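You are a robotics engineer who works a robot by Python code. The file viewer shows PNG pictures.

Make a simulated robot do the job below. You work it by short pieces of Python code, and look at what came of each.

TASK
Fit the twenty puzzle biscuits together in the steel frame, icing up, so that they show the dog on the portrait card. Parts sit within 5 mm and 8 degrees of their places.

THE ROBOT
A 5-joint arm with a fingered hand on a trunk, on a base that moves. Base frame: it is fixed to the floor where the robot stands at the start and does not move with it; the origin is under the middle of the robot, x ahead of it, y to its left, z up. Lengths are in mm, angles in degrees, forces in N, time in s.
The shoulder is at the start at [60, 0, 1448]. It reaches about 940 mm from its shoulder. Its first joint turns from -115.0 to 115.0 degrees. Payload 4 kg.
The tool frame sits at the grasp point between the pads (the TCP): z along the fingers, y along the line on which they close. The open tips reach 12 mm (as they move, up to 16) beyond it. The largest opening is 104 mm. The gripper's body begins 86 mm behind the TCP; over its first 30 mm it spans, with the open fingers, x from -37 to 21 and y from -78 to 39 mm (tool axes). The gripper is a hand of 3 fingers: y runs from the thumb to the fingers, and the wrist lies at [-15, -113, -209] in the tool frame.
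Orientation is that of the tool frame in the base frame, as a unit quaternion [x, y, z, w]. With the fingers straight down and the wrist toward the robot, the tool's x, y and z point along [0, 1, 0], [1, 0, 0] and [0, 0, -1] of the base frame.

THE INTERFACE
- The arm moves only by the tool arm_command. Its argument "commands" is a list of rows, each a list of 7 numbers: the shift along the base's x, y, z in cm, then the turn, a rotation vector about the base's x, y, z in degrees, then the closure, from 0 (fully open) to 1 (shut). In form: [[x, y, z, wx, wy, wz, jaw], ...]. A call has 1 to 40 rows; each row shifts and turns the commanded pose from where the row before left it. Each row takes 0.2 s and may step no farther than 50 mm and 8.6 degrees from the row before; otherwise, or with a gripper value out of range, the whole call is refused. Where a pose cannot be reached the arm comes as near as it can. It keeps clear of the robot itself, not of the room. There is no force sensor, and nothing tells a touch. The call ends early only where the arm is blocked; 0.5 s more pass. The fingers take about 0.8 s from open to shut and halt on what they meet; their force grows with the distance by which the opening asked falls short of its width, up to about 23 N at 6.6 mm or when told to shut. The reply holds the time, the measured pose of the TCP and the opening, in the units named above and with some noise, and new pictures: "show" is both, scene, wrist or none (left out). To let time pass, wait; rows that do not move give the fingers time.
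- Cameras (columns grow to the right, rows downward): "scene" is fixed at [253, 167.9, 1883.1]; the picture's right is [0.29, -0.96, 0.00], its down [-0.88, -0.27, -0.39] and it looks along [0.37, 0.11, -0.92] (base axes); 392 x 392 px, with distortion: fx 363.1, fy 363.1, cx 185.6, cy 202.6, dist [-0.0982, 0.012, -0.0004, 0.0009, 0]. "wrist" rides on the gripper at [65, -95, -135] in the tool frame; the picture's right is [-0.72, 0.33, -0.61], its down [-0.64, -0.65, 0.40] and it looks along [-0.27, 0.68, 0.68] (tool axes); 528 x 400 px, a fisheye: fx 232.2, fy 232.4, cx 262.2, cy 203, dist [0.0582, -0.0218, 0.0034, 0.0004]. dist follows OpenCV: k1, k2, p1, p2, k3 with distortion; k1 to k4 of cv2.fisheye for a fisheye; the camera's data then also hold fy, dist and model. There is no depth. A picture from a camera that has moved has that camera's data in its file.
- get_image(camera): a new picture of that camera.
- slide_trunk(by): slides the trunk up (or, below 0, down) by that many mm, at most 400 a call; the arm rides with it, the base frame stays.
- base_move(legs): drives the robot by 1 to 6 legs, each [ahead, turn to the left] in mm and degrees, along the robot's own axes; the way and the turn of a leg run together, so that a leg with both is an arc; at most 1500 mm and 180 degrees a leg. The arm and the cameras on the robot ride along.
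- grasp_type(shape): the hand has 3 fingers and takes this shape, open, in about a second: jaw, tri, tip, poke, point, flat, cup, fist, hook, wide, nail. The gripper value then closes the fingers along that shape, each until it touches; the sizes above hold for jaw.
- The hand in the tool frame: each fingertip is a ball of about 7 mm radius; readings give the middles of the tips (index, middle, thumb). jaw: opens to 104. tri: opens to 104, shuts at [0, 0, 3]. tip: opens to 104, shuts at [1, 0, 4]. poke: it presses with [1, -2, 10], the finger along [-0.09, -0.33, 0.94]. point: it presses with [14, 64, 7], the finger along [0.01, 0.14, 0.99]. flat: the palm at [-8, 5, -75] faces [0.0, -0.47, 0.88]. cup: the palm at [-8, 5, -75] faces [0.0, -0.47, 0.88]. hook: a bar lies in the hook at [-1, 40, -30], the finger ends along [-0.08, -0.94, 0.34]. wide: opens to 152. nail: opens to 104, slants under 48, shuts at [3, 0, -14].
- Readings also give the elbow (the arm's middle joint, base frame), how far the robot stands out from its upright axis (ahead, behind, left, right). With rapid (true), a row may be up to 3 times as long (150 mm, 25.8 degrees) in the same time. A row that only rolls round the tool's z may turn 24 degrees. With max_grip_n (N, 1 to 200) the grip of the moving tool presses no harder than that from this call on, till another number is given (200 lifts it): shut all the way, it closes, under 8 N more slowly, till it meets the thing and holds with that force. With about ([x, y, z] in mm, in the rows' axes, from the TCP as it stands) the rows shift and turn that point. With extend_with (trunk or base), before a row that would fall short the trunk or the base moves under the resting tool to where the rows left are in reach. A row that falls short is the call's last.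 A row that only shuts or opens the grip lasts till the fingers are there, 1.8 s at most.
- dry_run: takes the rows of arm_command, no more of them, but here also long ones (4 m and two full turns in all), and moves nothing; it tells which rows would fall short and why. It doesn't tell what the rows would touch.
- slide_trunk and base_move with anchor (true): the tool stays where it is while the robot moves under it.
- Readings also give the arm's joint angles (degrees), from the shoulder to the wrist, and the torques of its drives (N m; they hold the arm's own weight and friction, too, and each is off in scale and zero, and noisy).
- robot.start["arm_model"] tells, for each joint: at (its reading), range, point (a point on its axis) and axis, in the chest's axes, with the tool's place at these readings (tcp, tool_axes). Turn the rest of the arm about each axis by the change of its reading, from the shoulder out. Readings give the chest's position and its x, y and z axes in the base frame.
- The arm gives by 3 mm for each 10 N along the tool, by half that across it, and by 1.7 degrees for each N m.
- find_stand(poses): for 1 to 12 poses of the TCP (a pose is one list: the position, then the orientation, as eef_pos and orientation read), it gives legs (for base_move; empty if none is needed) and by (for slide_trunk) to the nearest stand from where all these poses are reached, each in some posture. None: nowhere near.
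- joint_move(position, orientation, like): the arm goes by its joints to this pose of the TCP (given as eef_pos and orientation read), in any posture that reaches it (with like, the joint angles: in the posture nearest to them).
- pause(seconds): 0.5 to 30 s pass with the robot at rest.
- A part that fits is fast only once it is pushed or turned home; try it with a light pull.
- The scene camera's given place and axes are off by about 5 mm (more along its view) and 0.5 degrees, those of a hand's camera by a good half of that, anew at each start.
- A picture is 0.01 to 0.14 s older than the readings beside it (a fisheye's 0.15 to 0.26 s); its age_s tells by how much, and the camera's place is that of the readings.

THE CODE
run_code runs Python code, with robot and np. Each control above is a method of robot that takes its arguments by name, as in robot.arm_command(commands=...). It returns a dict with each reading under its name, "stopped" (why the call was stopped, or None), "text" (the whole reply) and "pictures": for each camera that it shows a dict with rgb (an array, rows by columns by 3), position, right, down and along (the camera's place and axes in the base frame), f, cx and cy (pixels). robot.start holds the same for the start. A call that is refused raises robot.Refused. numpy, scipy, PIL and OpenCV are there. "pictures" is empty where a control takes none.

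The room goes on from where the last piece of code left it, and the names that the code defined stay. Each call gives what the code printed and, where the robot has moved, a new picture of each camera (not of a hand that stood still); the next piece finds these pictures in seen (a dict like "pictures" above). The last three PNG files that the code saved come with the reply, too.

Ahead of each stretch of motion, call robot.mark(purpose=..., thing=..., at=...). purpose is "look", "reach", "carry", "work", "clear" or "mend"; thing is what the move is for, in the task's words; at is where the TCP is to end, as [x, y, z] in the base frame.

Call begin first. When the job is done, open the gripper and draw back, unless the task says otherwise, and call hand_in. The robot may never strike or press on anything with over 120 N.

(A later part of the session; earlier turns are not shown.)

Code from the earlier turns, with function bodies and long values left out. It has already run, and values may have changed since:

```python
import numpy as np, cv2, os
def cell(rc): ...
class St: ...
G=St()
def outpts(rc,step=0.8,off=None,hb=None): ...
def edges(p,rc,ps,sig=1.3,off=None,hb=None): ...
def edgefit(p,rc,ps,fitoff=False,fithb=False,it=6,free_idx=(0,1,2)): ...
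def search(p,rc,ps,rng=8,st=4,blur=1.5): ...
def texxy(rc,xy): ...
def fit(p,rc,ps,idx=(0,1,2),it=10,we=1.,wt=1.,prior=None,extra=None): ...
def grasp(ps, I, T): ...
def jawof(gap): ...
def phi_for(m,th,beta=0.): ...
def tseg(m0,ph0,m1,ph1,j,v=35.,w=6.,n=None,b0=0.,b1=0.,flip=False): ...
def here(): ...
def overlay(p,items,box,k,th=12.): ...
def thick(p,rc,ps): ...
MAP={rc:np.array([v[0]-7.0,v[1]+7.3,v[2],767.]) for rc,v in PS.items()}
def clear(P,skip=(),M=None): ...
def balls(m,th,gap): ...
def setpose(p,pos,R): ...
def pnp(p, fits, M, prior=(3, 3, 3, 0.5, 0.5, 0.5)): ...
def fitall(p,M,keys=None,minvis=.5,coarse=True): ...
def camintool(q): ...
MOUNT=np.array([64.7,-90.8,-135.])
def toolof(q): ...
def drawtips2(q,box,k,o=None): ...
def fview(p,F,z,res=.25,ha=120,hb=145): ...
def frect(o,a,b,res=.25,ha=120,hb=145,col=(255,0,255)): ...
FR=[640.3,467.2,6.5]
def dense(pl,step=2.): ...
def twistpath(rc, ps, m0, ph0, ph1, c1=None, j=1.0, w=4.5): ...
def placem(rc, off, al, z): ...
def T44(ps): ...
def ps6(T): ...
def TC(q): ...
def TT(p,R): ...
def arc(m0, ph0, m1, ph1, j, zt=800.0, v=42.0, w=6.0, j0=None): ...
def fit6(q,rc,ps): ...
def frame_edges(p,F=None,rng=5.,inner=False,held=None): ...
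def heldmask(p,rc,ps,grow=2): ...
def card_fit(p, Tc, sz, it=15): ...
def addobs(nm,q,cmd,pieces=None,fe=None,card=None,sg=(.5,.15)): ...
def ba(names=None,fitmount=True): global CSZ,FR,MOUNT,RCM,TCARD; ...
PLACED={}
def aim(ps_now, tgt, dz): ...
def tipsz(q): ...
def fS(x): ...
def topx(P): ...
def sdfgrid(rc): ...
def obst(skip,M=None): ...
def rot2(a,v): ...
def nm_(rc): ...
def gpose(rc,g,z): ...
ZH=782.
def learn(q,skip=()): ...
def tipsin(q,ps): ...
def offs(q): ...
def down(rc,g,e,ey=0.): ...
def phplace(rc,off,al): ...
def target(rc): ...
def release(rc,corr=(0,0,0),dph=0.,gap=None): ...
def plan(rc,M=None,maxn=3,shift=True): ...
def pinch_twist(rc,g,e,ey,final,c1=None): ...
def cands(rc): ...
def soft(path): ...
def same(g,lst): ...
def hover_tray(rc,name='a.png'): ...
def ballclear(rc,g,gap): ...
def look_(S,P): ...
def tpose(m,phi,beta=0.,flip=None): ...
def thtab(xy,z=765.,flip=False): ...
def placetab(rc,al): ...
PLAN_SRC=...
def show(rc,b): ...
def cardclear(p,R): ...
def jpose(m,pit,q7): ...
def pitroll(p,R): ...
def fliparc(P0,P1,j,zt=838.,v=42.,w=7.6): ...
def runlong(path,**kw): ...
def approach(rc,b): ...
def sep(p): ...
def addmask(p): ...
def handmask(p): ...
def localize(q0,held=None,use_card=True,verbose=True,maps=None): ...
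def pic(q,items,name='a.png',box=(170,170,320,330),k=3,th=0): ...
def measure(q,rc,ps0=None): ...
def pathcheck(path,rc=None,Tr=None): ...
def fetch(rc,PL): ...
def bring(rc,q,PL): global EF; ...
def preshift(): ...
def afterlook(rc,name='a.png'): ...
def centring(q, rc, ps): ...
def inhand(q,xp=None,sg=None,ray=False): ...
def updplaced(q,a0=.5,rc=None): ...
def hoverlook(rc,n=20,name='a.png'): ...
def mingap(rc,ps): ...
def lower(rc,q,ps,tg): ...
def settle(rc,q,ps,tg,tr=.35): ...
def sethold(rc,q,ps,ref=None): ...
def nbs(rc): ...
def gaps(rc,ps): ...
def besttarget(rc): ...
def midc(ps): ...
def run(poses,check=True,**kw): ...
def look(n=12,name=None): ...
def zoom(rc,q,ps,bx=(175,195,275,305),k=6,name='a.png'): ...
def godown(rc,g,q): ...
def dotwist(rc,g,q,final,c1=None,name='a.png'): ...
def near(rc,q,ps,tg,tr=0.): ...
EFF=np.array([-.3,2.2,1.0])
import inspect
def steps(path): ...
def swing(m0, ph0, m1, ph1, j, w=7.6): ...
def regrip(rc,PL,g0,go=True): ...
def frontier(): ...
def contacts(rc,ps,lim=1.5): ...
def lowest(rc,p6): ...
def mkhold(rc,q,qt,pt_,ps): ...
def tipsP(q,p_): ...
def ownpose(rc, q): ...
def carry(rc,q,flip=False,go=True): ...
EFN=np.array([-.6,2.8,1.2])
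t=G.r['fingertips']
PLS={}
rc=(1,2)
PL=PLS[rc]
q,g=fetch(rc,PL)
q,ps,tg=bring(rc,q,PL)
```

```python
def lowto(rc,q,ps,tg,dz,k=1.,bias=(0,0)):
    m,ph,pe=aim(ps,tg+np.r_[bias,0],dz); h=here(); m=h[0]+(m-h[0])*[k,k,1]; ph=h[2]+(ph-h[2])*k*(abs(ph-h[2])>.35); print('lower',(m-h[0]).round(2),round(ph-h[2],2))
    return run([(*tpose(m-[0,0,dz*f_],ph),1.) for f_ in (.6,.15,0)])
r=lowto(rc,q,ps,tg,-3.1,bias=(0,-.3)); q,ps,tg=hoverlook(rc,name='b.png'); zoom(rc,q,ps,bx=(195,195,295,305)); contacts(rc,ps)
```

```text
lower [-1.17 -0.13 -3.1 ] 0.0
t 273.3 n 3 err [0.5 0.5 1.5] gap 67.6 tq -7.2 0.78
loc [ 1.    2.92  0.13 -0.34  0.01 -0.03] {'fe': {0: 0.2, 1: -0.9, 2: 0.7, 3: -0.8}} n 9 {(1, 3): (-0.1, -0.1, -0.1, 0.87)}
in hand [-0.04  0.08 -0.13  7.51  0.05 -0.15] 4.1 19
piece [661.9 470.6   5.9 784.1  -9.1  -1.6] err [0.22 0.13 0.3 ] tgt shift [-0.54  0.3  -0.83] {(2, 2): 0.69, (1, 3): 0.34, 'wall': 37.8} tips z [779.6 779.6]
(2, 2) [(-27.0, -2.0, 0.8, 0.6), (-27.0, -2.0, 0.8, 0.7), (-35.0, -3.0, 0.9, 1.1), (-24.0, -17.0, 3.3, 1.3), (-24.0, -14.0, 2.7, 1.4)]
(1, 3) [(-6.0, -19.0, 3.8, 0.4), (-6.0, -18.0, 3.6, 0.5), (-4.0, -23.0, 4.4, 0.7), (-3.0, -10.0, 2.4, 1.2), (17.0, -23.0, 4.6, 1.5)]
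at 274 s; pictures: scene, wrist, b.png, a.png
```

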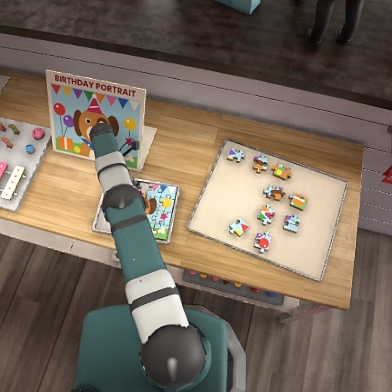

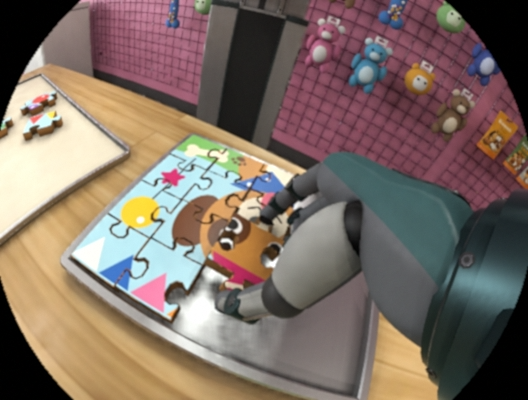

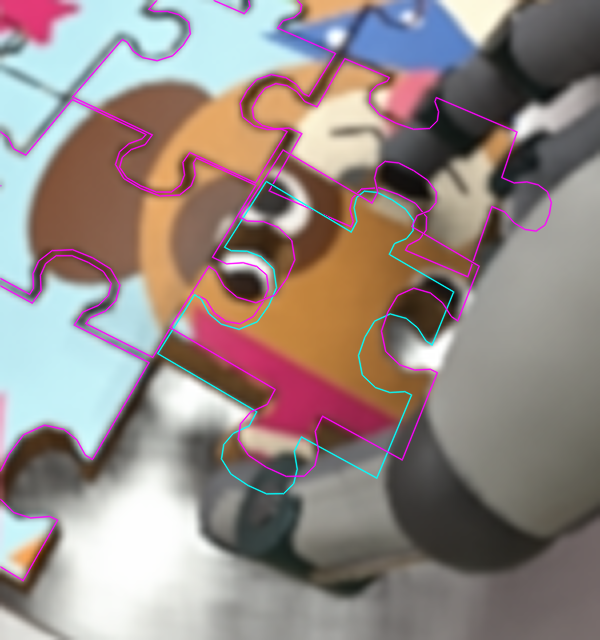

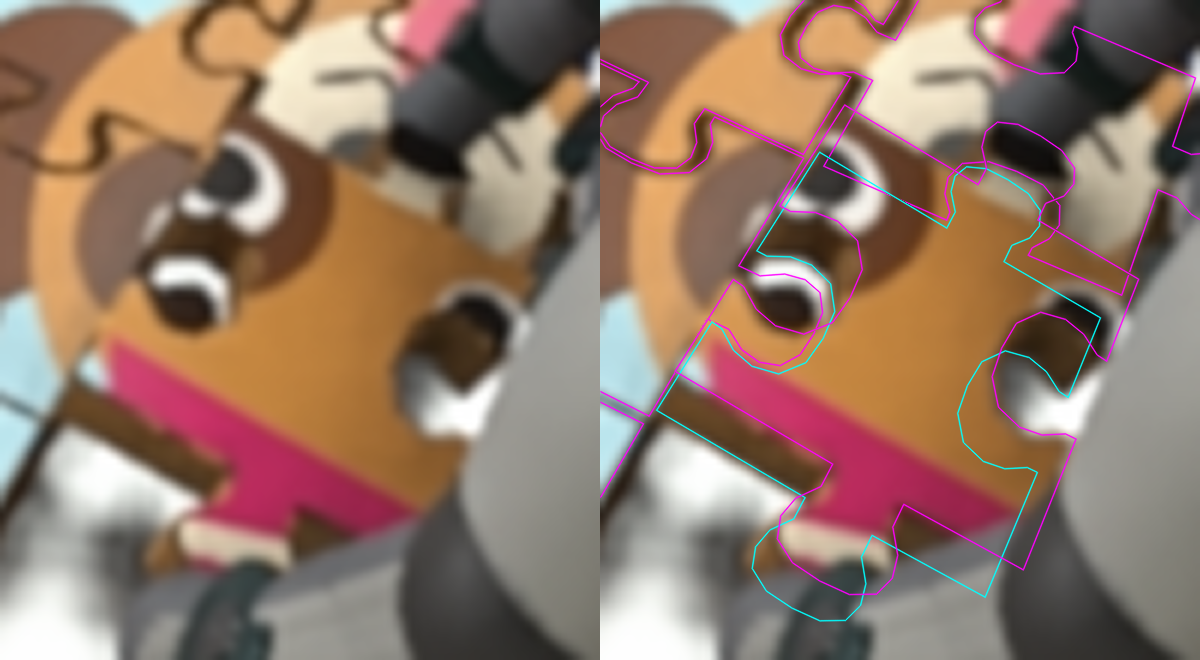

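```python
t=G.r['fingertips']; q=release(rc,(-.55,-.05,-.3),0,gap=t[0][1]-t[2][1]+2.)
```

```text
t 276.1 n 6 err [-0.4  1.7  1.3] gap 85.2 tq -6.62 0.81
loc [ 0.72  2.54 -0.12 -0.31  0.01 -0.08] {'fe': {0: 0.3, 1: -0.7, 2: 0.9, 3: -0.7}} n 9 {}
PLACED (1, 2) [-0.87  0.91 -0.13] 0.79 6.4 dz,tilt 0.4 [ 1.7 -0.3] {(2, 2): 0.85, (1, 3): 0.51, 'wall': 38.3}
at 277 s; pictures: scene, wrist, a.png
```

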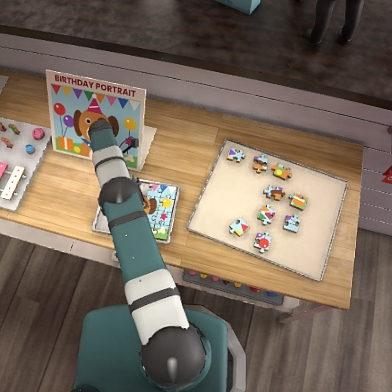

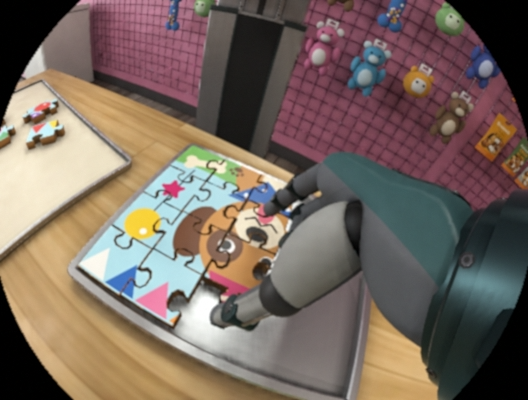

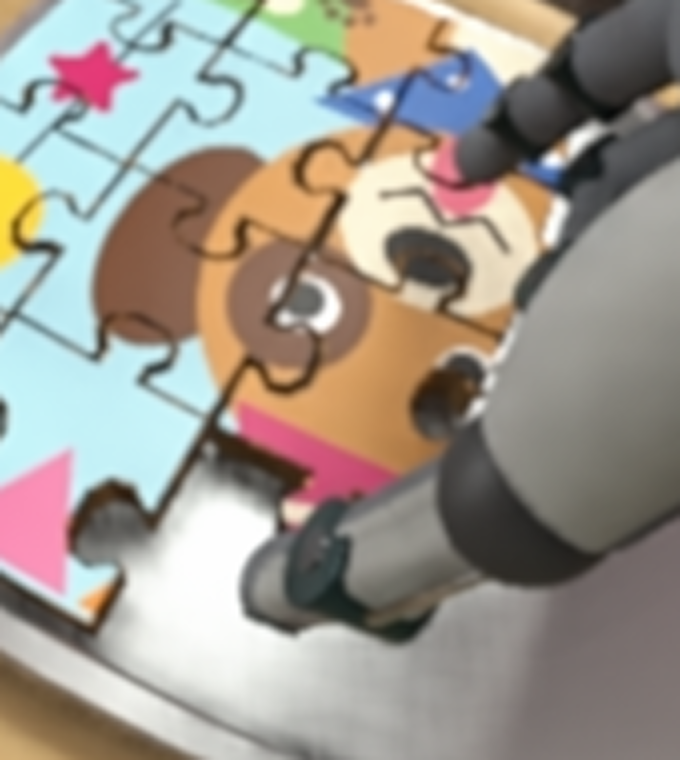

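```python
def resrc(f,*pairs):
    s=SRC.get(f.__name__) or inspect.getsource(f)
    for a,b in pairs:
        assert a in s,a; s=s.replace(a,b)
    SRC[f.__name__]=s; exec(s,globals())
SRC={}
resrc(pinch_twist,("s_+WIND*np.sign(s_) if abs(s_)>1 else 0","s_+WIND*np.sign(s_)+3.5*np.clip((s_-5)/20,0,1) if abs(s_)>1 else 0"))
resrc(carry,("-done+(2*np.sign(done) if use6 else 0)","-.15*done"))
PLS={}
for k in frontier(): PLS[k]=plan(k); show(k,PLS[k])
```

```text
(0, 2) cost 251 shift [0. 0.] phP 17  [(278, 'dev', 9, 'd', -1, 'mg', 6.0, 'nh', 2, 'ph', -13, 'tw', -62, 'cl', 12.1), (0, 'dev', 0, 'd', -8, 'mg', 5.0, 'nh', 0, 'ph', -32, 'tw', -68, 'cl', 26.3)]
(3, 1) cost 122 shift [0. 0.] phP 23  [(6, 'dev', 6, 'd', 1, 'mg', 4.5, 'nh', 0, 'ph', -7, 'tw', -46, 'cl', 12.5)]
at 277 s; pictures: none, as the robot has not moved
```

```python
rc=(3,1); PL=PLS[rc]; q,g=fetch(rc,PL)
if g: EF=EFF if PL[4] else EFN; carry(rc,q,PL[4],go=False)
```

```text
rows 32 card 70 lowest [799. 808. 812. 814.] 773.3
t 283.3 n 32 err [0.1 2.2 2.8] gap 57.5 tq -6.93 -0.64
loc [ 1.6   0.19  1.28  0.04 -0.03  0.04] {} n 3 {}
(3, 1) moved [0.1 0.1 0.2] 0.89 6.7 0.32 tex-edge [0.7 0.3 1.5] {}
ball clearance [12.4 28.9]
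t 284.9 n 4 err [-1.3  0.7  3.4] gap 57.5 tq -6.62 -0.68
loc [ 1.36 -1.13  0.93  0.04  0.02 -0.09] {} n 3 {}
tips [[35.9, 3.7, -2.2], [-36.7, -2.8, -2.0]] plan [30.1  5.2] [-30.   -1.1]
twist -7.0 -> 34.8 rows 12 clear (18.6, (1, 1)) (28.3, (1, 1))
t 286.9 n 2 err [-0.3  0.2  1.9] gap 43.7 tq -6.61 -0.75
t 289.7 n 13 err [0.1 0.2 3. ] gap 43.9 tq -5.48 -0.98
loc [ 2.61 -0.85  0.98  0.08  0.02  0.09] {} n 3 {}
(3, 1) moved [3.2 0.6 1.6] 0.81 6.4 0.33 tex-edge [0.4 0.2 1.1] {}
tips [[27.7, 3.0, -2.9], [-29.3, -0.8, -1.4]] 6dof [ 0.  -0.   0.   0.   0.1  0.1]
own [-0.4  0.3  0.6  0.6  0.5 -0.7] {'tex': 4.0, 'edge': 36} low 0.0 tips [[28.2, 2.8, -3.5], [-28.9, -0.4, -2.0]]
centring 0.07 refined [-0.25 -0.01  0.21  0.82 -0.18  0.5 ] 4.0
held [916.   26.  -58.2 767.5   0.3  -0.8] False expected [561.8 502.2   5.6 786.8  -0.4  -0.3] spring 7.9 done 0.0 phi 25.8
rows 20 card 157 lowest [761. 778. 787. 792.] 774.5
at 290 s; pictures: scene, wrist, a.png
```

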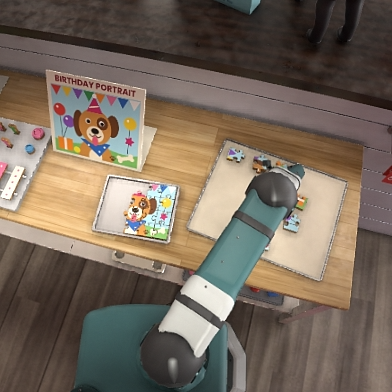

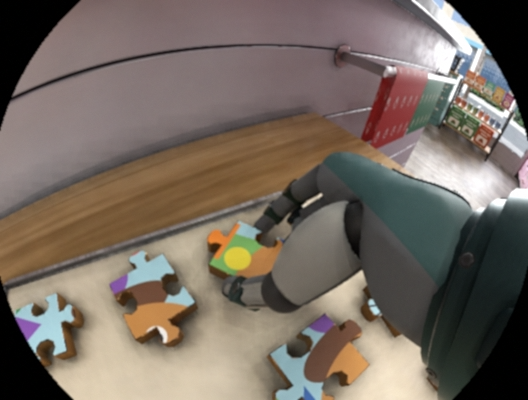

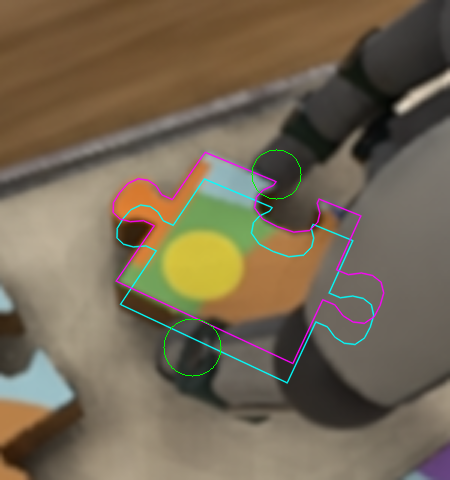

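```python
q,ps,tg=bring(rc,q,PL); contacts(rc,ps)
```

```text
own [-0.4  0.3  0.6  0.6  0.5 -0.7] {'tex': 4.0, 'edge': 36} low 0.0 tips [[28.2, 2.8, -3.5], [-28.9, -0.4, -2.0]]
centring 0.07 refined [-0.25 -0.01  0.21  0.82 -0.18  0.5 ] 4.0
held [916.   26.  -58.2 767.5   0.3  -0.8] False expected [561.8 502.2   5.6 786.8  -0.4  -0.3] spring 7.9 done 0.0 phi 25.8
rows 20 card 157 lowest [761. 778. 787. 792.] 774.5
t 294.4 n 20 err [0.5 2.4 2.4] gap 41.7 tq -1.09 -0.81
loc [ 0.35  3.57  0.9   0.21  0.05 -0.02] {'fe': {0: -0.2, 1: 0.3, 2: -0.1, 3: 0.4}, 'card': 0.11} n 2 {(3, 4): (-0.8, -0.4, -2.4, 0.38)}
in hand [ 0.07 -0.12 -0.21  6.51  0.76  0.63] 3.8 37
piece [562.3 505.7   6.1 787.5  -1.6   0.2] err [0.97 0.43 0.55] tgt shift [-0.47 -0.5  -0.82] {(3, 2): -0.25, (2, 2): 1.14, 'wall': 3.2} tips z [784.7 785.3]
(3, 2) [(6.0, -27.0, 4.7, -0.2), (5.0, -27.0, 4.7, 0.0), (5.0, -25.0, 4.7, 0.7)]
(2, 2) [(24.0, -23.0, 4.5, 1.1)]
at 295 s; pictures: scene, wrist, a.png
```

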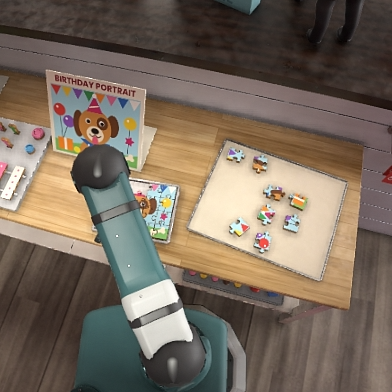

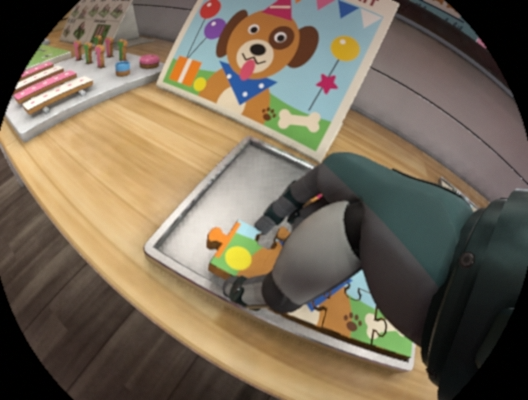

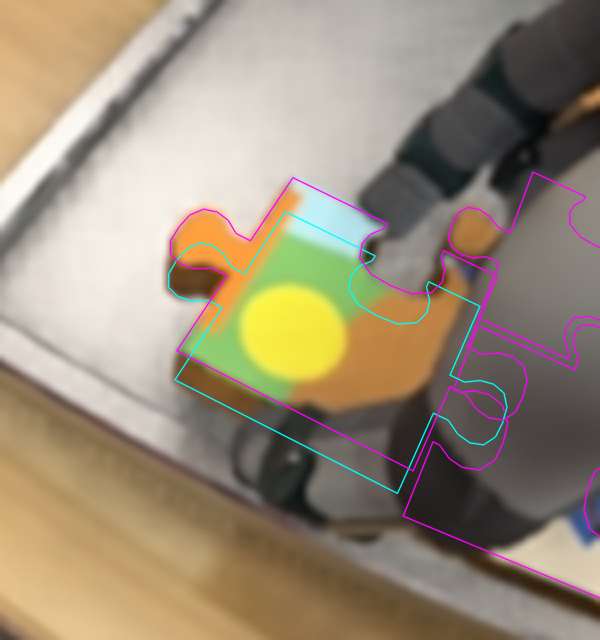

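```python
print({k:(v[:3]-target(k)).round(1).tolist() for k,v in PLACED.items()})
q,ps,tg,ok=settle(rc,q,ps,tg)
if not ok: contacts(rc,ps); zoom(rc,q,ps)
```

```text
{(3, 4): [1.3, -1.3, 0.2], (2, 4): [1.1, -0.2, 0.6], (1, 4): [0.4, 0.7, 0.1], (0, 4): [0.1, 1.3, 1.3], (3, 3): [1.2, -0.6, 0.2], (2, 3): [-0.0, -0.4, 0.5], (3, 2): [-0.6, -1.0, 1.5], (2, 2): [-0.6, 0.9, 1.5], (1, 3): [-1.2, 0.3, 0.7], (0, 3): [-1.6, 0.8, 0.9], (1, 2): [-0.9, 0.9, -0.1]}
near [-0.98 -0.51 -0.92] 0.61
t 295.6 n 2 err [0.9 1.7 3.4] gap 41.7 tq -0.76 -0.97
loc [ 0.43  2.69  1.58  0.08  0.06 -0.01] {'fe': {0: -0.6, 1: -0.0, 2: -0.1, 3: 0.1}, 'card': 0.1} n 1 {}
in hand [ 0.12 -0.1  -0.31  6.5   0.97  0.73] 3.7 17
piece [561.5 504.3   5.7 787.2  -1.2   0.6] err [ 0.06 -0.88  0.08] tgt shift [-0.47 -0.5  -0.82] {(3, 2): 0.39, 'wall': 2.0} tips z [784.4 785.1]
lower [-0.04  0.6  -8.37] 0.13
t 297.1 n 4 err [0.  0.6 2.7] gap 41.7 tq -0.76 -0.97
loc [-0.62  2.17  2.19 -0.01  0.1   0.1 ] {'fe': {0: -0.2, 1: 0.0, 2: -0.1}, 'card': 0.09} n 1 {}
in hand [ 0.18 -0.08 -0.4   6.59  1.    0.71] 3.6 14
piece [560.4 504.4   5.7 779.3  -1.    0.7] err [-0.99 -0.77  0.11] tgt shift [-0.47 -0.5  -0.82] {(3, 2): 0.62, 'wall': 1.0} tips z [776.7 777.3]
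t 299.8 n 6 err [0.4 1.  2.2] gap 60.6 tq -0.8 -0.83
loc [ 0.1   2.65  1.29 -0.01  0.06  0.12] {'fe': {0: -0.3, 1: 0.1, 2: -0.1, 3: 0.2}, 'card': 0.1} n 2 {(3, 4): (-0.6, -0.3, -2.0, 0.39)}
PLACED (3, 1) [-0.41 -0.12  0.34] 0.8 6.8 dz,tilt -1.4 [-3.3  1.2] {(3, 2): 0.21, 'wall': 2.3}
at 300 s; pictures: scene, wrist, b.png, a.png
```

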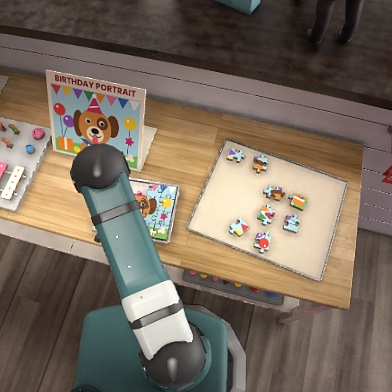

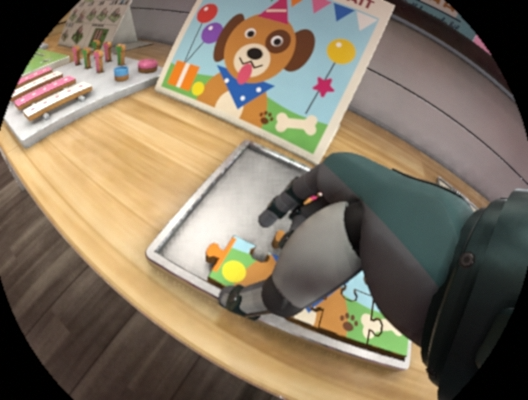

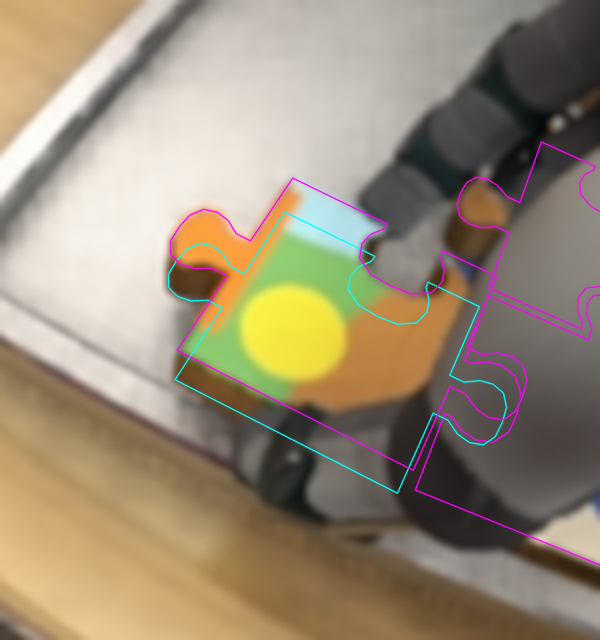

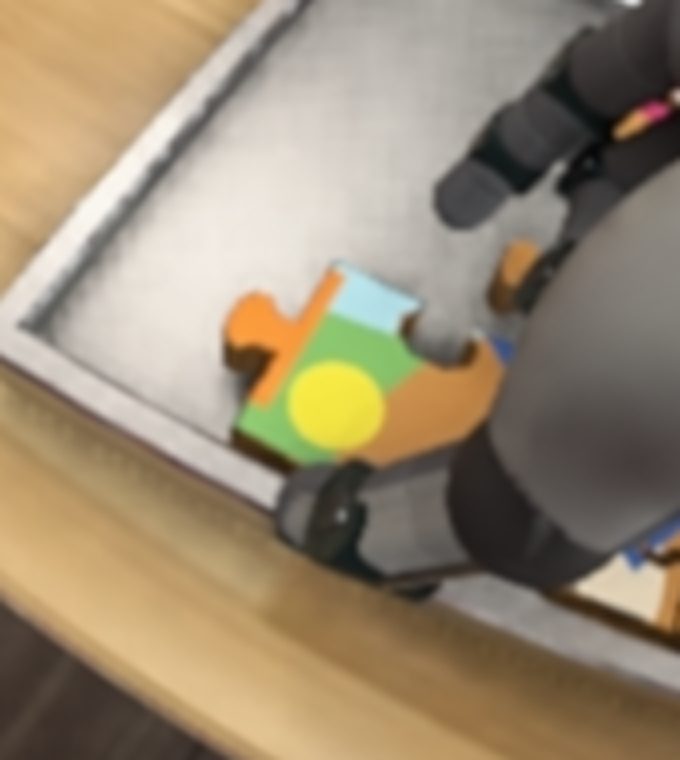

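```python
PLS={}
for k in sorted(MAP):
    if k not in PLACED: PLS[k]=plan(k); show(k,PLS[k])
print(frontier())
```

```text
(0, 0) cost 190 shift [0. 0.] phP -35  [(72, 'dev', 18, 'd', -2, 'mg', 3.5, 'nh', 1, 'ph', 33, 'tw', 84, 'cl', 26.1)]
(0, 1) cost 254 shift [0. 0.] phP 23  [(278, 'dev', 8, 'd', 11, 'mg', 5.0, 'nh', 0, 'ph', -6, 'tw', -50, 'cl', 13.0), (358, 'dev', 7, 'd', -2, 'mg', 4.5, 'nh', 1, 'ph', -33, 'tw', -74, 'cl', 19.7)]
(0, 2) cost 251 shift [0. 0.] phP 17  [(278, 'dev', 9, 'd', -1, 'mg', 6.0, 'nh', 2, 'ph', -13, 'tw', -62, 'cl', 12.1), (0, 'dev', 0, 'd', -8, 'mg', 5.0, 'nh', 0, 'ph', -32, 'tw', -68, 'cl', 26.3)]
(1, 0) cost 329 shift [ 6. -3.] phP -34  [(164, 'dev', 16, 'd', 8, 'mg', 5.5, 'nh', 1, 'ph', -4, 'tw', 40, 'cl', 9.4), (74, 'dev', 16, 'd', -1, 'mg', 7.5, 'nh', 0, 'ph', 41, 'tw', 89, 'cl', 30.3)]
(1, 1) cost 257 shift [0. 0.] phP 11  [(100, 'dev', 10, 'd', 8, 'mg', 4.0, 'nh', 1, 'ph', -19, 'tw', 18, 'cl', 14.7), (14, 'dev', 14, 'd', 0, 'mg', 4.5, 'nh', 0, 'ph', 41, 'tw', 37, 'cl', 21.3)]
(2, 0) cost 273 shift [0. 0.] phP 27  [(278, 'dev', 8, 'd', 13, 'mg', 7.0, 'nh', 0, 'ph', -25, 'tw', -76, 'cl', 32.2), (4, 'dev', 4, 'd', -10, 'mg', 4.0, 'nh', 0, 'ph', -37, 'tw', -80, 'cl', 28.5)]
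(2, 1) cost 159 shift [0. 0.] phP -33  [(72, 'dev', 18, 'd', 5, 'mg', 4.5, 'nh', 0, 'ph', 1, 'tw', 45, 'cl', 15.0)]
(3, 0) cost 190 shift [0. 0.] phP -32 FLIP [(256, 'dev', 14, 'd', -6, 'mg', 6.0, 'nh', 0, 'ph', 0, 'tw', 44, 'cl', 17.4)]
[(0, 2), (2, 1), (3, 0)]
at 300 s; pictures: none, as the robot has not moved
```

```python
for k,phs_,fl in (((2,1),(-33,-20,0,20),False),((3,0),(-32,-20,0,20,32),True),((0,0),(-35,25),False)):
    for ph in phs_:
        p_,R_=tpose([*cell(k),782],ph,flip=fl); c=p_+R_@MOUNT-np.r_[cell(k),782]
        print(k,ph,'cam rel',c.round(),'elev',round(np.degrees(np.arcsin(c[2]/np.linalg.norm(c)))),'th',round(np.degrees(np.arctan2(R_[1,1],R_[0,1]))-FR[2]), 'card',round(cardclear(p_,R_)))
PLAN2=PLAN_SRC.replace('def plan(','def plan2(').replace('np.where(abs(phP)>36,1e5,0)','np.where((phP>36)|(phP<-15),1e5,0)'); exec(PLAN2)
for k in [(2,1),(3,0),(0,0),(1,0)]: show(k,plan2(k))
```

```text
(2, 1) -33 cam rel [-144.  -65.   81.] elev 27 th 72 card 165
(2, 1) -20 cam rel [-135.  -40.  108.] elev 37 th 60 card 156
(2, 1) 0 cam rel [-111.   -8.  138.] elev 51 th 33 card 135
(2, 1) 20 cam rel [-92.  -7. 152.] elev 59 th 6 card 122
(3, 0) -32 cam rel [139.  73.  83.] elev 28 th -104 card 81
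(3, 0) -20 cam rel [130.  55. 108.] elev 37 th -114 card 101
(3, 0) 0 cam rel [107.  30. 138.] elev 51 th -136 card 136
(3, 0) 20 cam rel [ 86.  32. 152.] elev 59 th -158 card 160
(3, 0) 32 cam rel [ 81.  47. 151.] elev 58 th -168 card 164
(0, 0) -35 cam rel [-147.  -63.   76.] elev 25 th 72 card 79
(0, 0) 25 cam rel [-91. -11. 152.] elev 59 th 0 card 43
(2, 1) cost 224 shift [0. 0.] phP 20  [(86, 'dev', 4, 'd', -9, 'mg', 5.0, 'nh', 0, 'ph', -9, 'tw', 30, 'cl', 18.7), (6, 'dev', 9, 'd', -2, 'mg', 5.5, 'nh', 2, 'ph', 33, 'tw', 21, 'cl', 19.6)]
(3, 0) cost 276 shift [0. 0.] phP 33  [(278, 'dev', 8, 'd', 10, 'mg', 7.5, 'nh', 0, 'ph', -16, 'tw', -64, 'cl', 18.1), (2, 'dev', 7, 'd', -5, 'mg', 4.5, 'nh', 1, 'ph', -37, 'tw', -84, 'cl', 18.4)]
(0, 0) cost 220 shift [0. 0.] phP 22  [(84, 'dev', 7, 'd', 3, 'mg', 5.5, 'nh', 1, 'ph', 20, 'tw', 70, 'cl', 25.0), (4, 'dev', 4, 'd', -1, 'mg', 5.5, 'nh', 0, 'ph', 30, 'tw', 18, 'cl', 34.1)]
(1, 0) cost 365 shift [ 6. -3.] phP 26  [(180, 'dev', 0, 'd', -20, 'mg', 2.0, 'nh', 0, 'ph', -16, 'tw', 22, 'cl', 11.5), (92, 'dev', 2, 'd', -18, 'mg', 5.0, 'nh', 0, 'ph', 41, 'tw', 90, 'cl', 14.6), (2, 'dev', 9, 'd', 2, 'mg', 4.5, 'nh', 2, 'ph', 41, 'tw', 18, 'cl', 28.2)]
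at 300 s; pictures: none, as the robot has not moved
```

```python
rc=(2,1); PL=PLS[rc]; q,g=fetch(rc,PL)
if g: EF=EFF if PL[4] else EFN; carry(rc,q,PL[4],go=False)
```

```text
t 304.2 n 18 err [-1.4  1.8  2.1] gap 60.6 tq -4.96 -0.78
loc [ 0.29 -0.5   0.89  0.12 -0.01 -0.01] {} n 4 {}
(2, 1) moved [0.1 0.1 0.3] 0.92 6.5 0.34 tex-edge [0.7 0.3 0.2] {}
ball clearance [53.9 16.4]
t 305.7 n 4 err [-0.1  3.   1.1] gap 60.6 tq -5.27 -0.81
loc [ 1.41  0.34  0.62  0.36 -0.07 -0.18] {} n 4 {}
tips [[5.8, 35.3, -2.4], [-17.1, -35.1, -2.2]] plan [ 5.5 30. ] [-14.  -30.1]
twist 1.1 -> -38.5 rows 11 clear (15.1, (3, 0)) (19.6, (0, 2))
t 307.5 n 2 err [-0.6  2.5  0.5] gap 45.7 tq -4.91 -0.78
t 310.1 n 12 err [-0.2  1.9  2.5] gap 44.6 tq -4.12 -0.91
loc [ 1.23 -0.93  0.71  0.18 -0.25 -0.16] {} n 4 {}
(2, 1) moved [ 0.2 -1.2 -6.2] 0.92 8.0 0.44 tex-edge [ 0.5  0.6 -0. ] {('v', 2, 1): (-4.8, -5.93)}
tips [[3.9, 28.0, -2.0], [-9.6, -31.1, -1.0]] 6dof [ 2.3 -1.3  0.2 -1.1  0.4 -1.2]
own [ 0.9 -0.8 -0.5 -0.2 -0.6 -1.2] {'tex': 5.5, 'edge': 42} low -1.1 tips [[2.4, 27.7, -2.1], [-10.5, -31.4, -0.2]]
centring 0.52 refined [-0.22  0.04  0.25 -0.83 -0.67 -0.44] 5.5
held [825.6  33.  -52.4 767.6  -0.5  -1. ] False expected [607.3 508.7   6.6 786.8  -0.5 -10.6] spring -6.3 done 0.0 phi -41.8
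rows 18 card 145 lowest [764. 781. 790. 794.] 768.5
Traceback (most recent call last):
  File "code127", line 2, in <module>
    if g: EF=EFF if PL[4] else EFN; carry(rc,q,PL[4],go=False)
                                    ~~~~~^^^^^^^^^^^^^^^^^^^^^
AssertionError
at 311 s; pictures: scene, wrist, a.png
```

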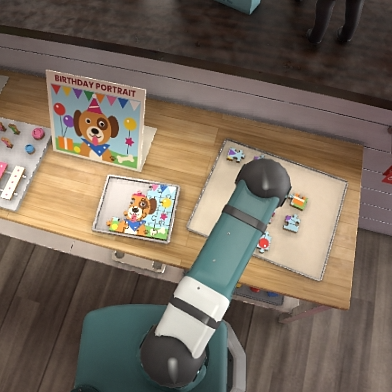

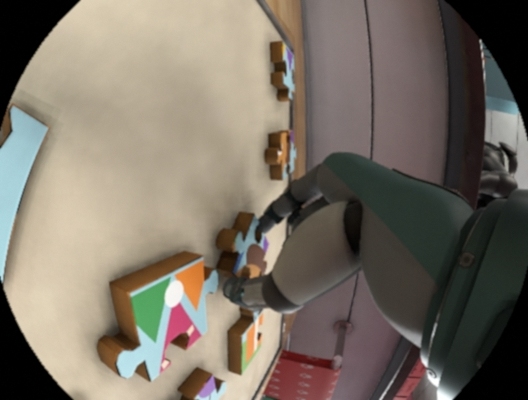

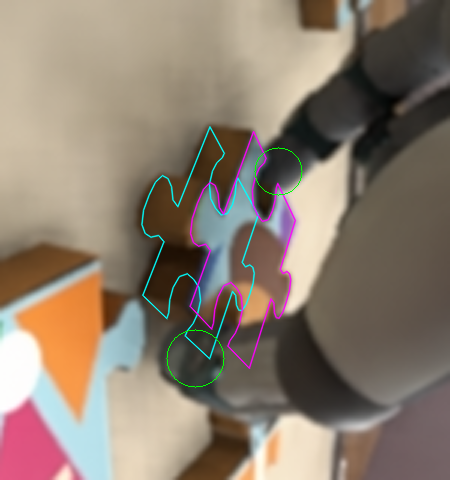

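```python
PL=plan2(rc); show(rc,PL); g0=dict(g); g0['al']=77; g0['I']=np.array([3.9,30.]); g0['T']=np.array([-9.6,-30.5])
q,g=regrip(rc,PL,g0)
if g: EF=EFF if PL[4] else EFN; carry(rc,q,PL[4],go=False)
```

```text
(2, 1) cost 115 shift [0. 0.] phP 20  [(6, 'dev', 9, 'd', -2, 'mg', 5.5, 'nh', 2, 'ph', 23, 'tw', 12, 'cl', 20.3)]
opening clearance [53.9 25.8]
t 315.2 n 18 err [-0.9  1.5  2.2] gap 84.5 tq -4.15 -0.9
loc [ 0.59 -0.65  0.39  0.15  0.05 -0.04] {} n 4 {}
(2, 1) moved [-0.5 -0.1  0. ] 0.92 6.2 0.28 tex-edge [ 0.1  0.3 -1.1] {}
ball clearance [29.5 23.4]
t 316.7 n 4 err [-1.   1.   1.4] gap 84.5 tq -4.19 -0.83
loc [ 1.26 -0.91  0.19  0.15 -0.01  0.05] {} n 3 {}
tips [[49.6, 3.7, -4.0], [-50.0, -7.0, -2.8]] plan [43.2  2.5] [-43.3  -6.6]
twist 22.9 -> 12.2 rows 3 clear (16.4, (0, 2)) (23.9, (0, 2))
t 318.5 n 1 err [-0.9  1.2  1.2] gap 68.8 tq -4.37 -0.86
t 319.7 n 4 err [1.3 1.1 0.5] gap 66.9 tq -4.29 -0.78
loc [ 1.73 -0.72 -0.19  0.15 -0.09 -0.04] {} n 4 {}
(2, 1) moved [ 0.7 -0.9  0.6] 0.94 6.8 0.31 tex-edge [-0.1  0.6 -0.9] {}
tips [[40.9, 2.2, -2.8], [-42.9, -6.1, -1.9]] 6dof [-0.3  0.4  0.2  0.8  0.4 -0.4]
own [-0.3  0.3 -0.   0.8 -0.2  0.6] {'tex': 3.3, 'edge': 100} low 0.4 tips [[41.3, 2.2, -3.3], [-42.5, -6.2, -3.0]]
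centring -0.02 refined [-0.13  0.01  0.27 -0.41  0.07  0.02] 3.3
held [826.4  32.3 -39.  767.5  -0.3   0.3] False expected [609.3 508.6   6.6 786.8  -0.3  -0. ] spring -7.9 done 0.0 phi 20.4
rows 18 card 123 lowest [765. 782. 791. 795.] 774.7
at 320 s; pictures: scene, wrist, a.png
```

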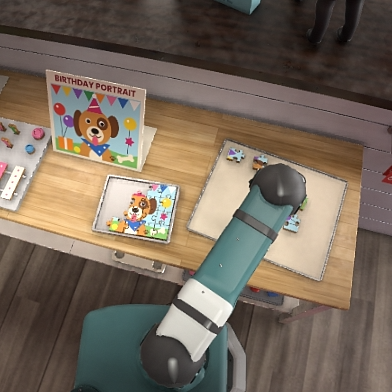

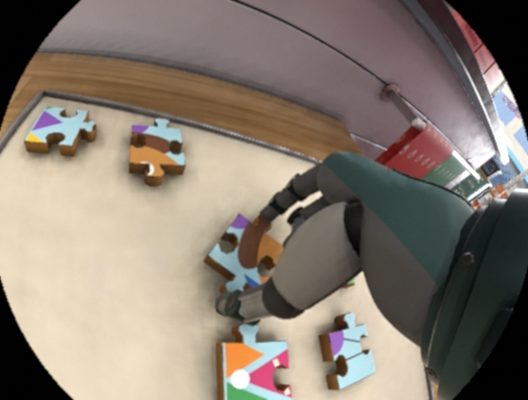

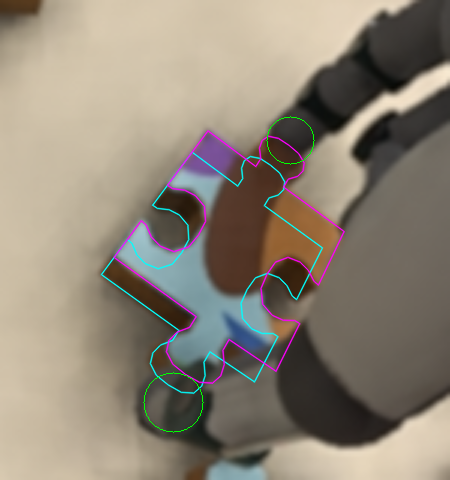

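```python
q,ps,tg=bring(rc,q,PL); contacts(rc,ps)
```

```text
own [-0.3  0.3 -0.   0.8 -0.2  0.6] {'tex': 3.3, 'edge': 100} low 0.4 tips [[41.3, 2.2, -3.3], [-42.5, -6.2, -3.0]]
centring -0.02 refined [-0.13  0.01  0.27 -0.41  0.07  0.02] 3.3
held [826.4  32.3 -39.  767.5  -0.3   0.3] False expected [609.3 508.6   6.6 786.8  -0.3  -0. ] spring -7.9 done 0.0 phi 20.4
rows 18 card 123 lowest [765. 782. 791. 795.] 774.7
t 324.3 n 18 err [-0.   1.   1.7] gap 71.1 tq -1.92 -0.76
loc [-0.23  3.47  0.8   0.17  0.03  0.  ] {'fe': {0: 0.0, 1: 0.2, 2: -0.3, 3: -0.5}, 'card': 0.09} n 6 {(3, 1): (-0.4, -0.0, -0.0, 0.86)}
in hand [-0.28  0.27 -0.4  -9.25  0.52  0.06] 4.2 97
piece [608.7 512.4   6.8 787.1  -1.5   0.2] err [0.1  0.76 0.04] tgt shift [-0.88  0.54  0.35] {(2, 2): 0.42, (3, 1): 0.38, 'wall': 37.0} tips z [784.5 785.3]
(2, 2) [(-11.0, -18.0, 4.2, 0.4), (-11.0, -17.0, 4.2, 0.7), (-11.0, -13.0, 4.1, 1.0)]
(3, 1) [(-30.0, 3.0, 3.8, 0.4), (-33.0, 3.0, 3.8, 0.5), (-35.0, 3.0, 3.8, 0.7)]
at 325 s; pictures: scene, wrist, a.png
```

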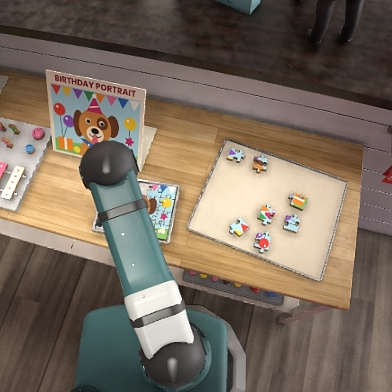

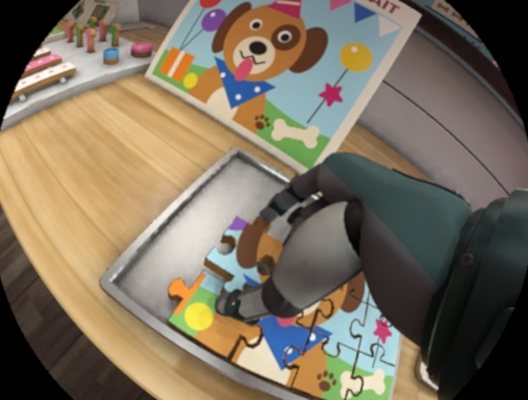

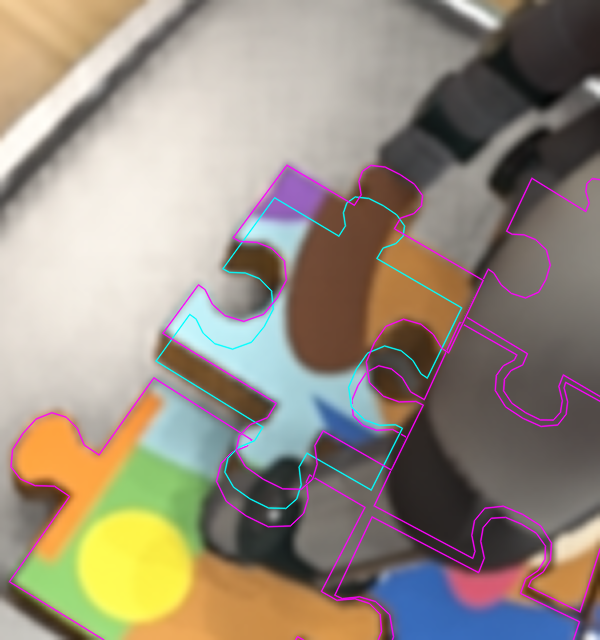

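```python
resrc(settle,("def settle(rc,q,ps,tg,tr=.35):","def settle(rc,q,ps,tg,tr=.35,th0=.75):"),("(.75 if i==0 else 1.)","(th0 if i==0 else 1.)"))
q,ps,tg,ok=settle(rc,q,ps,tg,th0=.9)
if not ok: contacts(rc,ps); zoom(rc,q,ps)
```

```text
lower [-0.07 -0.53 -4.82] -0.02
t 325.8 n 4 err [-0.1  2.2  1.6] gap 71.1 tq -2.17 -0.89
loc [0.03 3.84 0.94 0.17 0.02 0.03] {'fe': {0: -0.0, 1: 0.1, 2: -0.2, 3: -0.8}, 'card': 0.06} n 6 {(3, 1): (-0.1, 0.2, -0.0, 0.85)}
in hand [-0.28  0.24 -0.47 -9.46  0.72  0.07] 4.2 38
piece [608.9 512.3   6.8 782.4  -1.8   0.3] err [0.29 0.5  0.16] tgt shift [-0.9   0.59  0.27] {(2, 2): 0.41, (3, 1): 0.68, 'wall': 37.1} tips z [779.8 780.6]
t 328.1 n 4 err [-0.5  0.1  2.7] gap 86.3 tq -2.37 -0.77
loc [-0.18  2.23  1.1   0.12 -0.02 -0.04] {'fe': {0: 0.3, 1: 0.1, 2: -0.1, 3: -0.3}, 'card': 0.08} n 6 {}
PLACED (2, 1) [-0.78  0.61  1.14] 0.93 6.7 dz,tilt -1.1 [ 1.5 -0.7] {(2, 2): 0.64, (3, 1): 1.15, 'wall': 36.9}
at 329 s; pictures: scene, wrist, b.png, a.png
```

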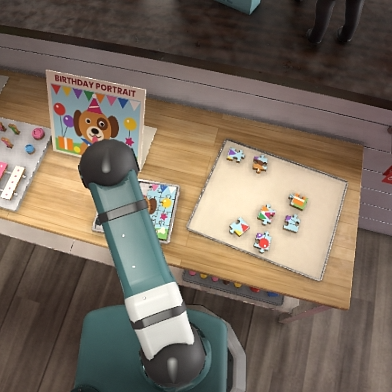

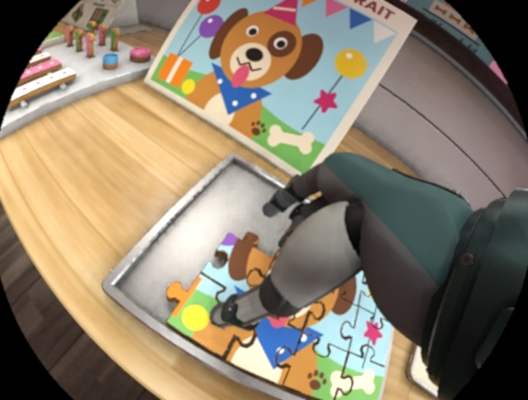

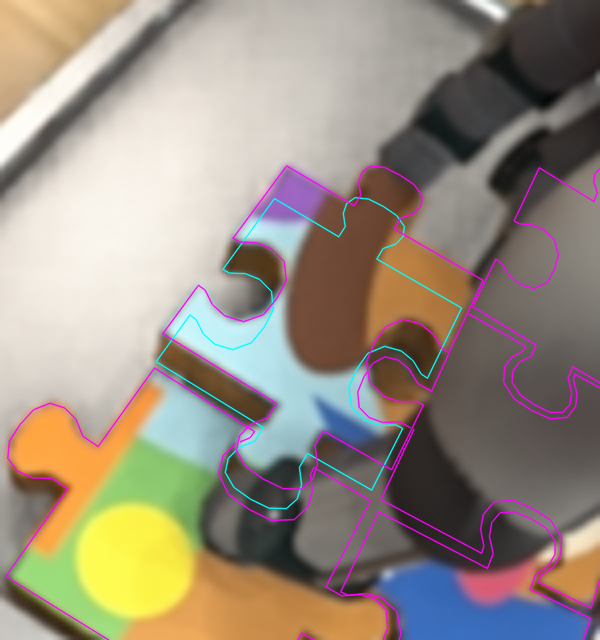

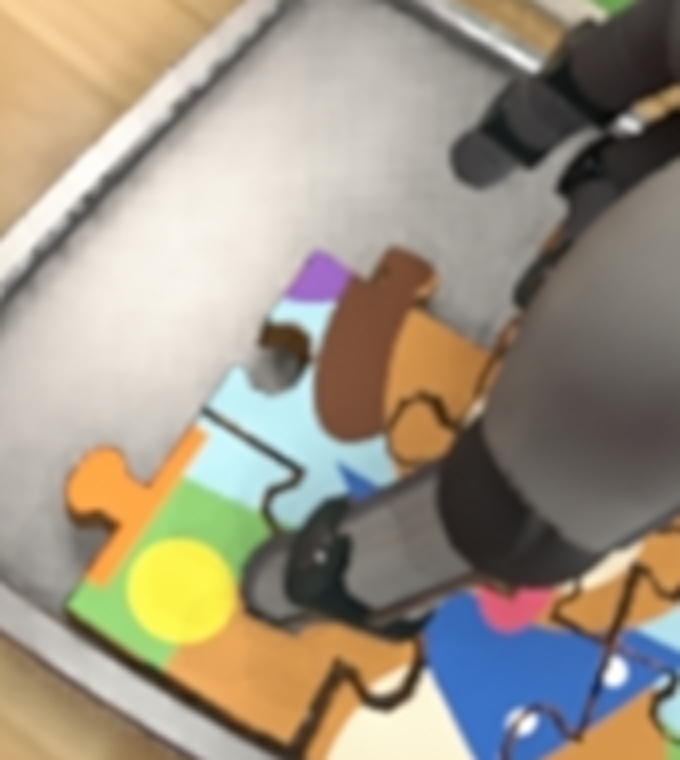

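```python
PLAN3=PLAN_SRC.replace('np.where(abs(phP)>36,1e5,0)','np.where((phP>36)|(phP<-15),1e5,0)+np.array([np.maximum(0,c["dev"]-8)*(4 if c["nh"]<2 else 0) for c in CS])'); exec(PLAN3)
PLS={}
for k in sorted(MAP):
    if k not in PLACED: PLS[k]=plan(k); show(k,PLS[k])
print(frontier())
```

```text
(0, 0) cost 220 shift [0. 0.] phP 22  [(84, 'dev', 7, 'd', 3, 'mg', 5.5, 'nh', 1, 'ph', 20, 'tw', 70, 'cl', 25.0), (4, 'dev', 4, 'd', -1, 'mg', 5.5, 'nh', 0, 'ph', 30, 'tw', 18, 'cl', 34.1)]
(0, 1) cost 254 shift [0. 0.] phP 23  [(278, 'dev', 8, 'd', 11, 'mg', 5.0, 'nh', 0, 'ph', -6, 'tw', -50, 'cl', 13.0), (358, 'dev', 7, 'd', -2, 'mg', 4.5, 'nh', 1, 'ph', -33, 'tw', -74, 'cl', 19.7)]
(0, 2) cost 251 shift [0. 0.] phP 17  [(278, 'dev', 9, 'd', -1, 'mg', 6.0, 'nh', 2, 'ph', -13, 'tw', -62, 'cl', 12.1), (0, 'dev', 0, 'd', -8, 'mg', 5.0, 'nh', 0, 'ph', -32, 'tw', -68, 'cl', 26.3)]
(1, 0) cost 365 shift [ 6. -3.] phP 26  [(180, 'dev', 0, 'd', -20, 'mg', 2.0, 'nh', 0, 'ph', -16, 'tw', 22, 'cl', 11.5), (92, 'dev', 2, 'd', -18, 'mg', 5.0, 'nh', 0, 'ph', 41, 'tw', 90, 'cl', 14.6), (2, 'dev', 9, 'd', 2, 'mg', 4.5, 'nh', 2, 'ph', 41, 'tw', 18, 'cl', 28.2)]
(1, 1) cost 281 shift [0. 0.] phP 11  [(100, 'dev', 10, 'd', 8, 'mg', 4.0, 'nh', 1, 'ph', -19, 'tw', 18, 'cl', 14.7), (14, 'dev', 14, 'd', 0, 'mg', 4.5, 'nh', 0, 'ph', 41, 'tw', 37, 'cl', 21.3)]
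(2, 0) cost 273 shift [0. 0.] phP 27  [(278, 'dev', 8, 'd', 13, 'mg', 7.0, 'nh', 0, 'ph', -25, 'tw', -76, 'cl', 32.2), (4, 'dev', 4, 'd', -10, 'mg', 4.0, 'nh', 0, 'ph', -37, 'tw', -80, 'cl', 28.5)]
(3, 0) cost 276 shift [0. 0.] phP 33  [(278, 'dev', 8, 'd', 10, 'mg', 7.5, 'nh', 0, 'ph', -16, 'tw', -64, 'cl', 18.1), (2, 'dev', 7, 'd', -5, 'mg', 4.5, 'nh', 1, 'ph', -37, 'tw', -84, 'cl', 18.4)]
[(0, 2), (1, 1), (3, 0)]
at 329 s; pictures: none, as the robot has not moved
```

```python
rc=(0,2); PL=PLS[rc]; q,g=fetch(rc,PL)
PL=plan(rc); show(rc,PL)
```

```text
t 332.1 n 17 err [-0.5  1.5  2.4] gap 86.3 tq -3.12 -0.84
loc [ 1.96 -1.1   1.15 -0.1  -0.25  0.06] {} n 3 {}
(0, 2) moved [-0.1  0.2 -0.4] 1.0 7.6 0.38 tex-edge [-0.4 -0.3  0.2] {}
ball clearance [69.3 12.9]
t 333.6 n 4 err [0.3 2.2 3.7] gap 86.3 tq -3.08 -0.8
loc [ 1.37 -0.52  1.52 -0.18 -0.13  0.11] {} n 4 {}
tips [[7.3, -49.8, -1.2], [-6.9, 50.6, -0.8]] plan [  6.1 -43.3] [-6.1 43.3]
twist -13.0 -> 41.2 rows 15 clear (23.4, (1, 0)) (31.1, (1, 0))
t 335.6 n 2 err [1.2 2.2 4.3] gap 70.3 tq -2.7 -0.77
t 339.1 n 16 err [-0.5  1.7  2.3] gap 68.9 tq -1.02 -0.68
loc [ 1.06 -0.56  0.72  0.05 -0.03  0.08] {} n 4 {}
(0, 2) moved [0.4 0.6 3.9] 0.93 8.4 0.39 tex-edge [-0.3  0.3 -1.5] {}
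tips [[3.1, -41.1, -3.5], [-3.7, 39.8, -2.1]] 6dof [ 0.9 -0.7  0.1 -1.7 -0.6 -1.5]
(0, 2) cost 140 shift [0. 0.] phP 17  [(0, 'dev', 0, 'd', -8, 'mg', 5.0, 'nh', 0, 'ph', -37, 'tw', -71, 'cl', 27.5)]
at 340 s; pictures: scene, wrist, a.png
```

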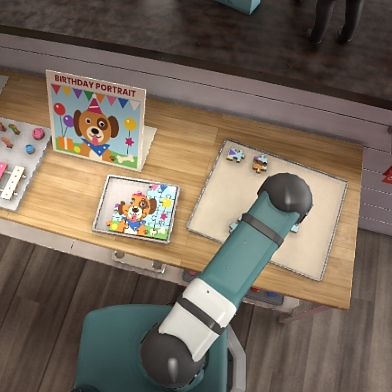

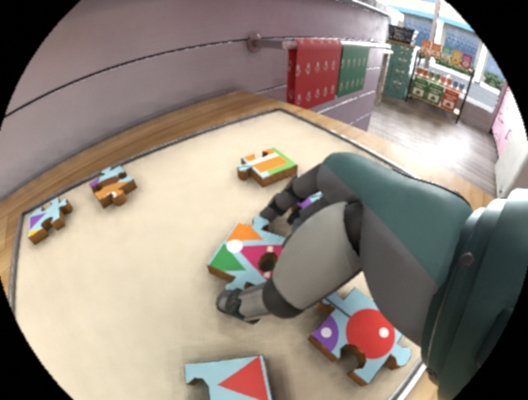

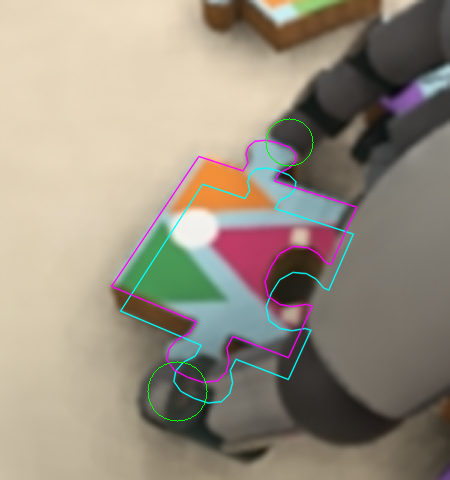

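```python
q,g1=regrip(rc,PL,g,go=False); PL=plan(rc); show(rc,PL); print(here(),gpose(rc,PL[2][0],ZH))
```

```text
opening clearance [26.7 30. ]
t 344.9 n 21 err [-0.4  1.8  1.5] gap 57.7 tq -1.9 -0.92
loc [ 1.18 -0.9   0.99 -0.25  0.03 -0.05] {} n 3 {}
(0, 2) moved [-0.1  0.3 -0.5] 1.0 7.1 0.42 tex-edge [-0.6  0.  -0.4] {('h', 0, 2): (4.8, 5.81)}
(0, 2) cost 139 shift [0. 0.] phP 17  [(0, 'dev', 0, 'd', -8, 'mg', 5.0, 'nh', 0, 'ph', -36, 'tw', -71, 'cl', 27.2)]
(array([741.06207988,  37.53999717, 782.        ]), np.float64(23.821294150486647), np.float64(-37.49930300680596), np.float64(-0.0)) (array([741.56259944,  36.61621251, 782.        ]), -36.78984390777872, np.float64(46.0))
at 345 s; pictures: scene, wrist, a.png
```

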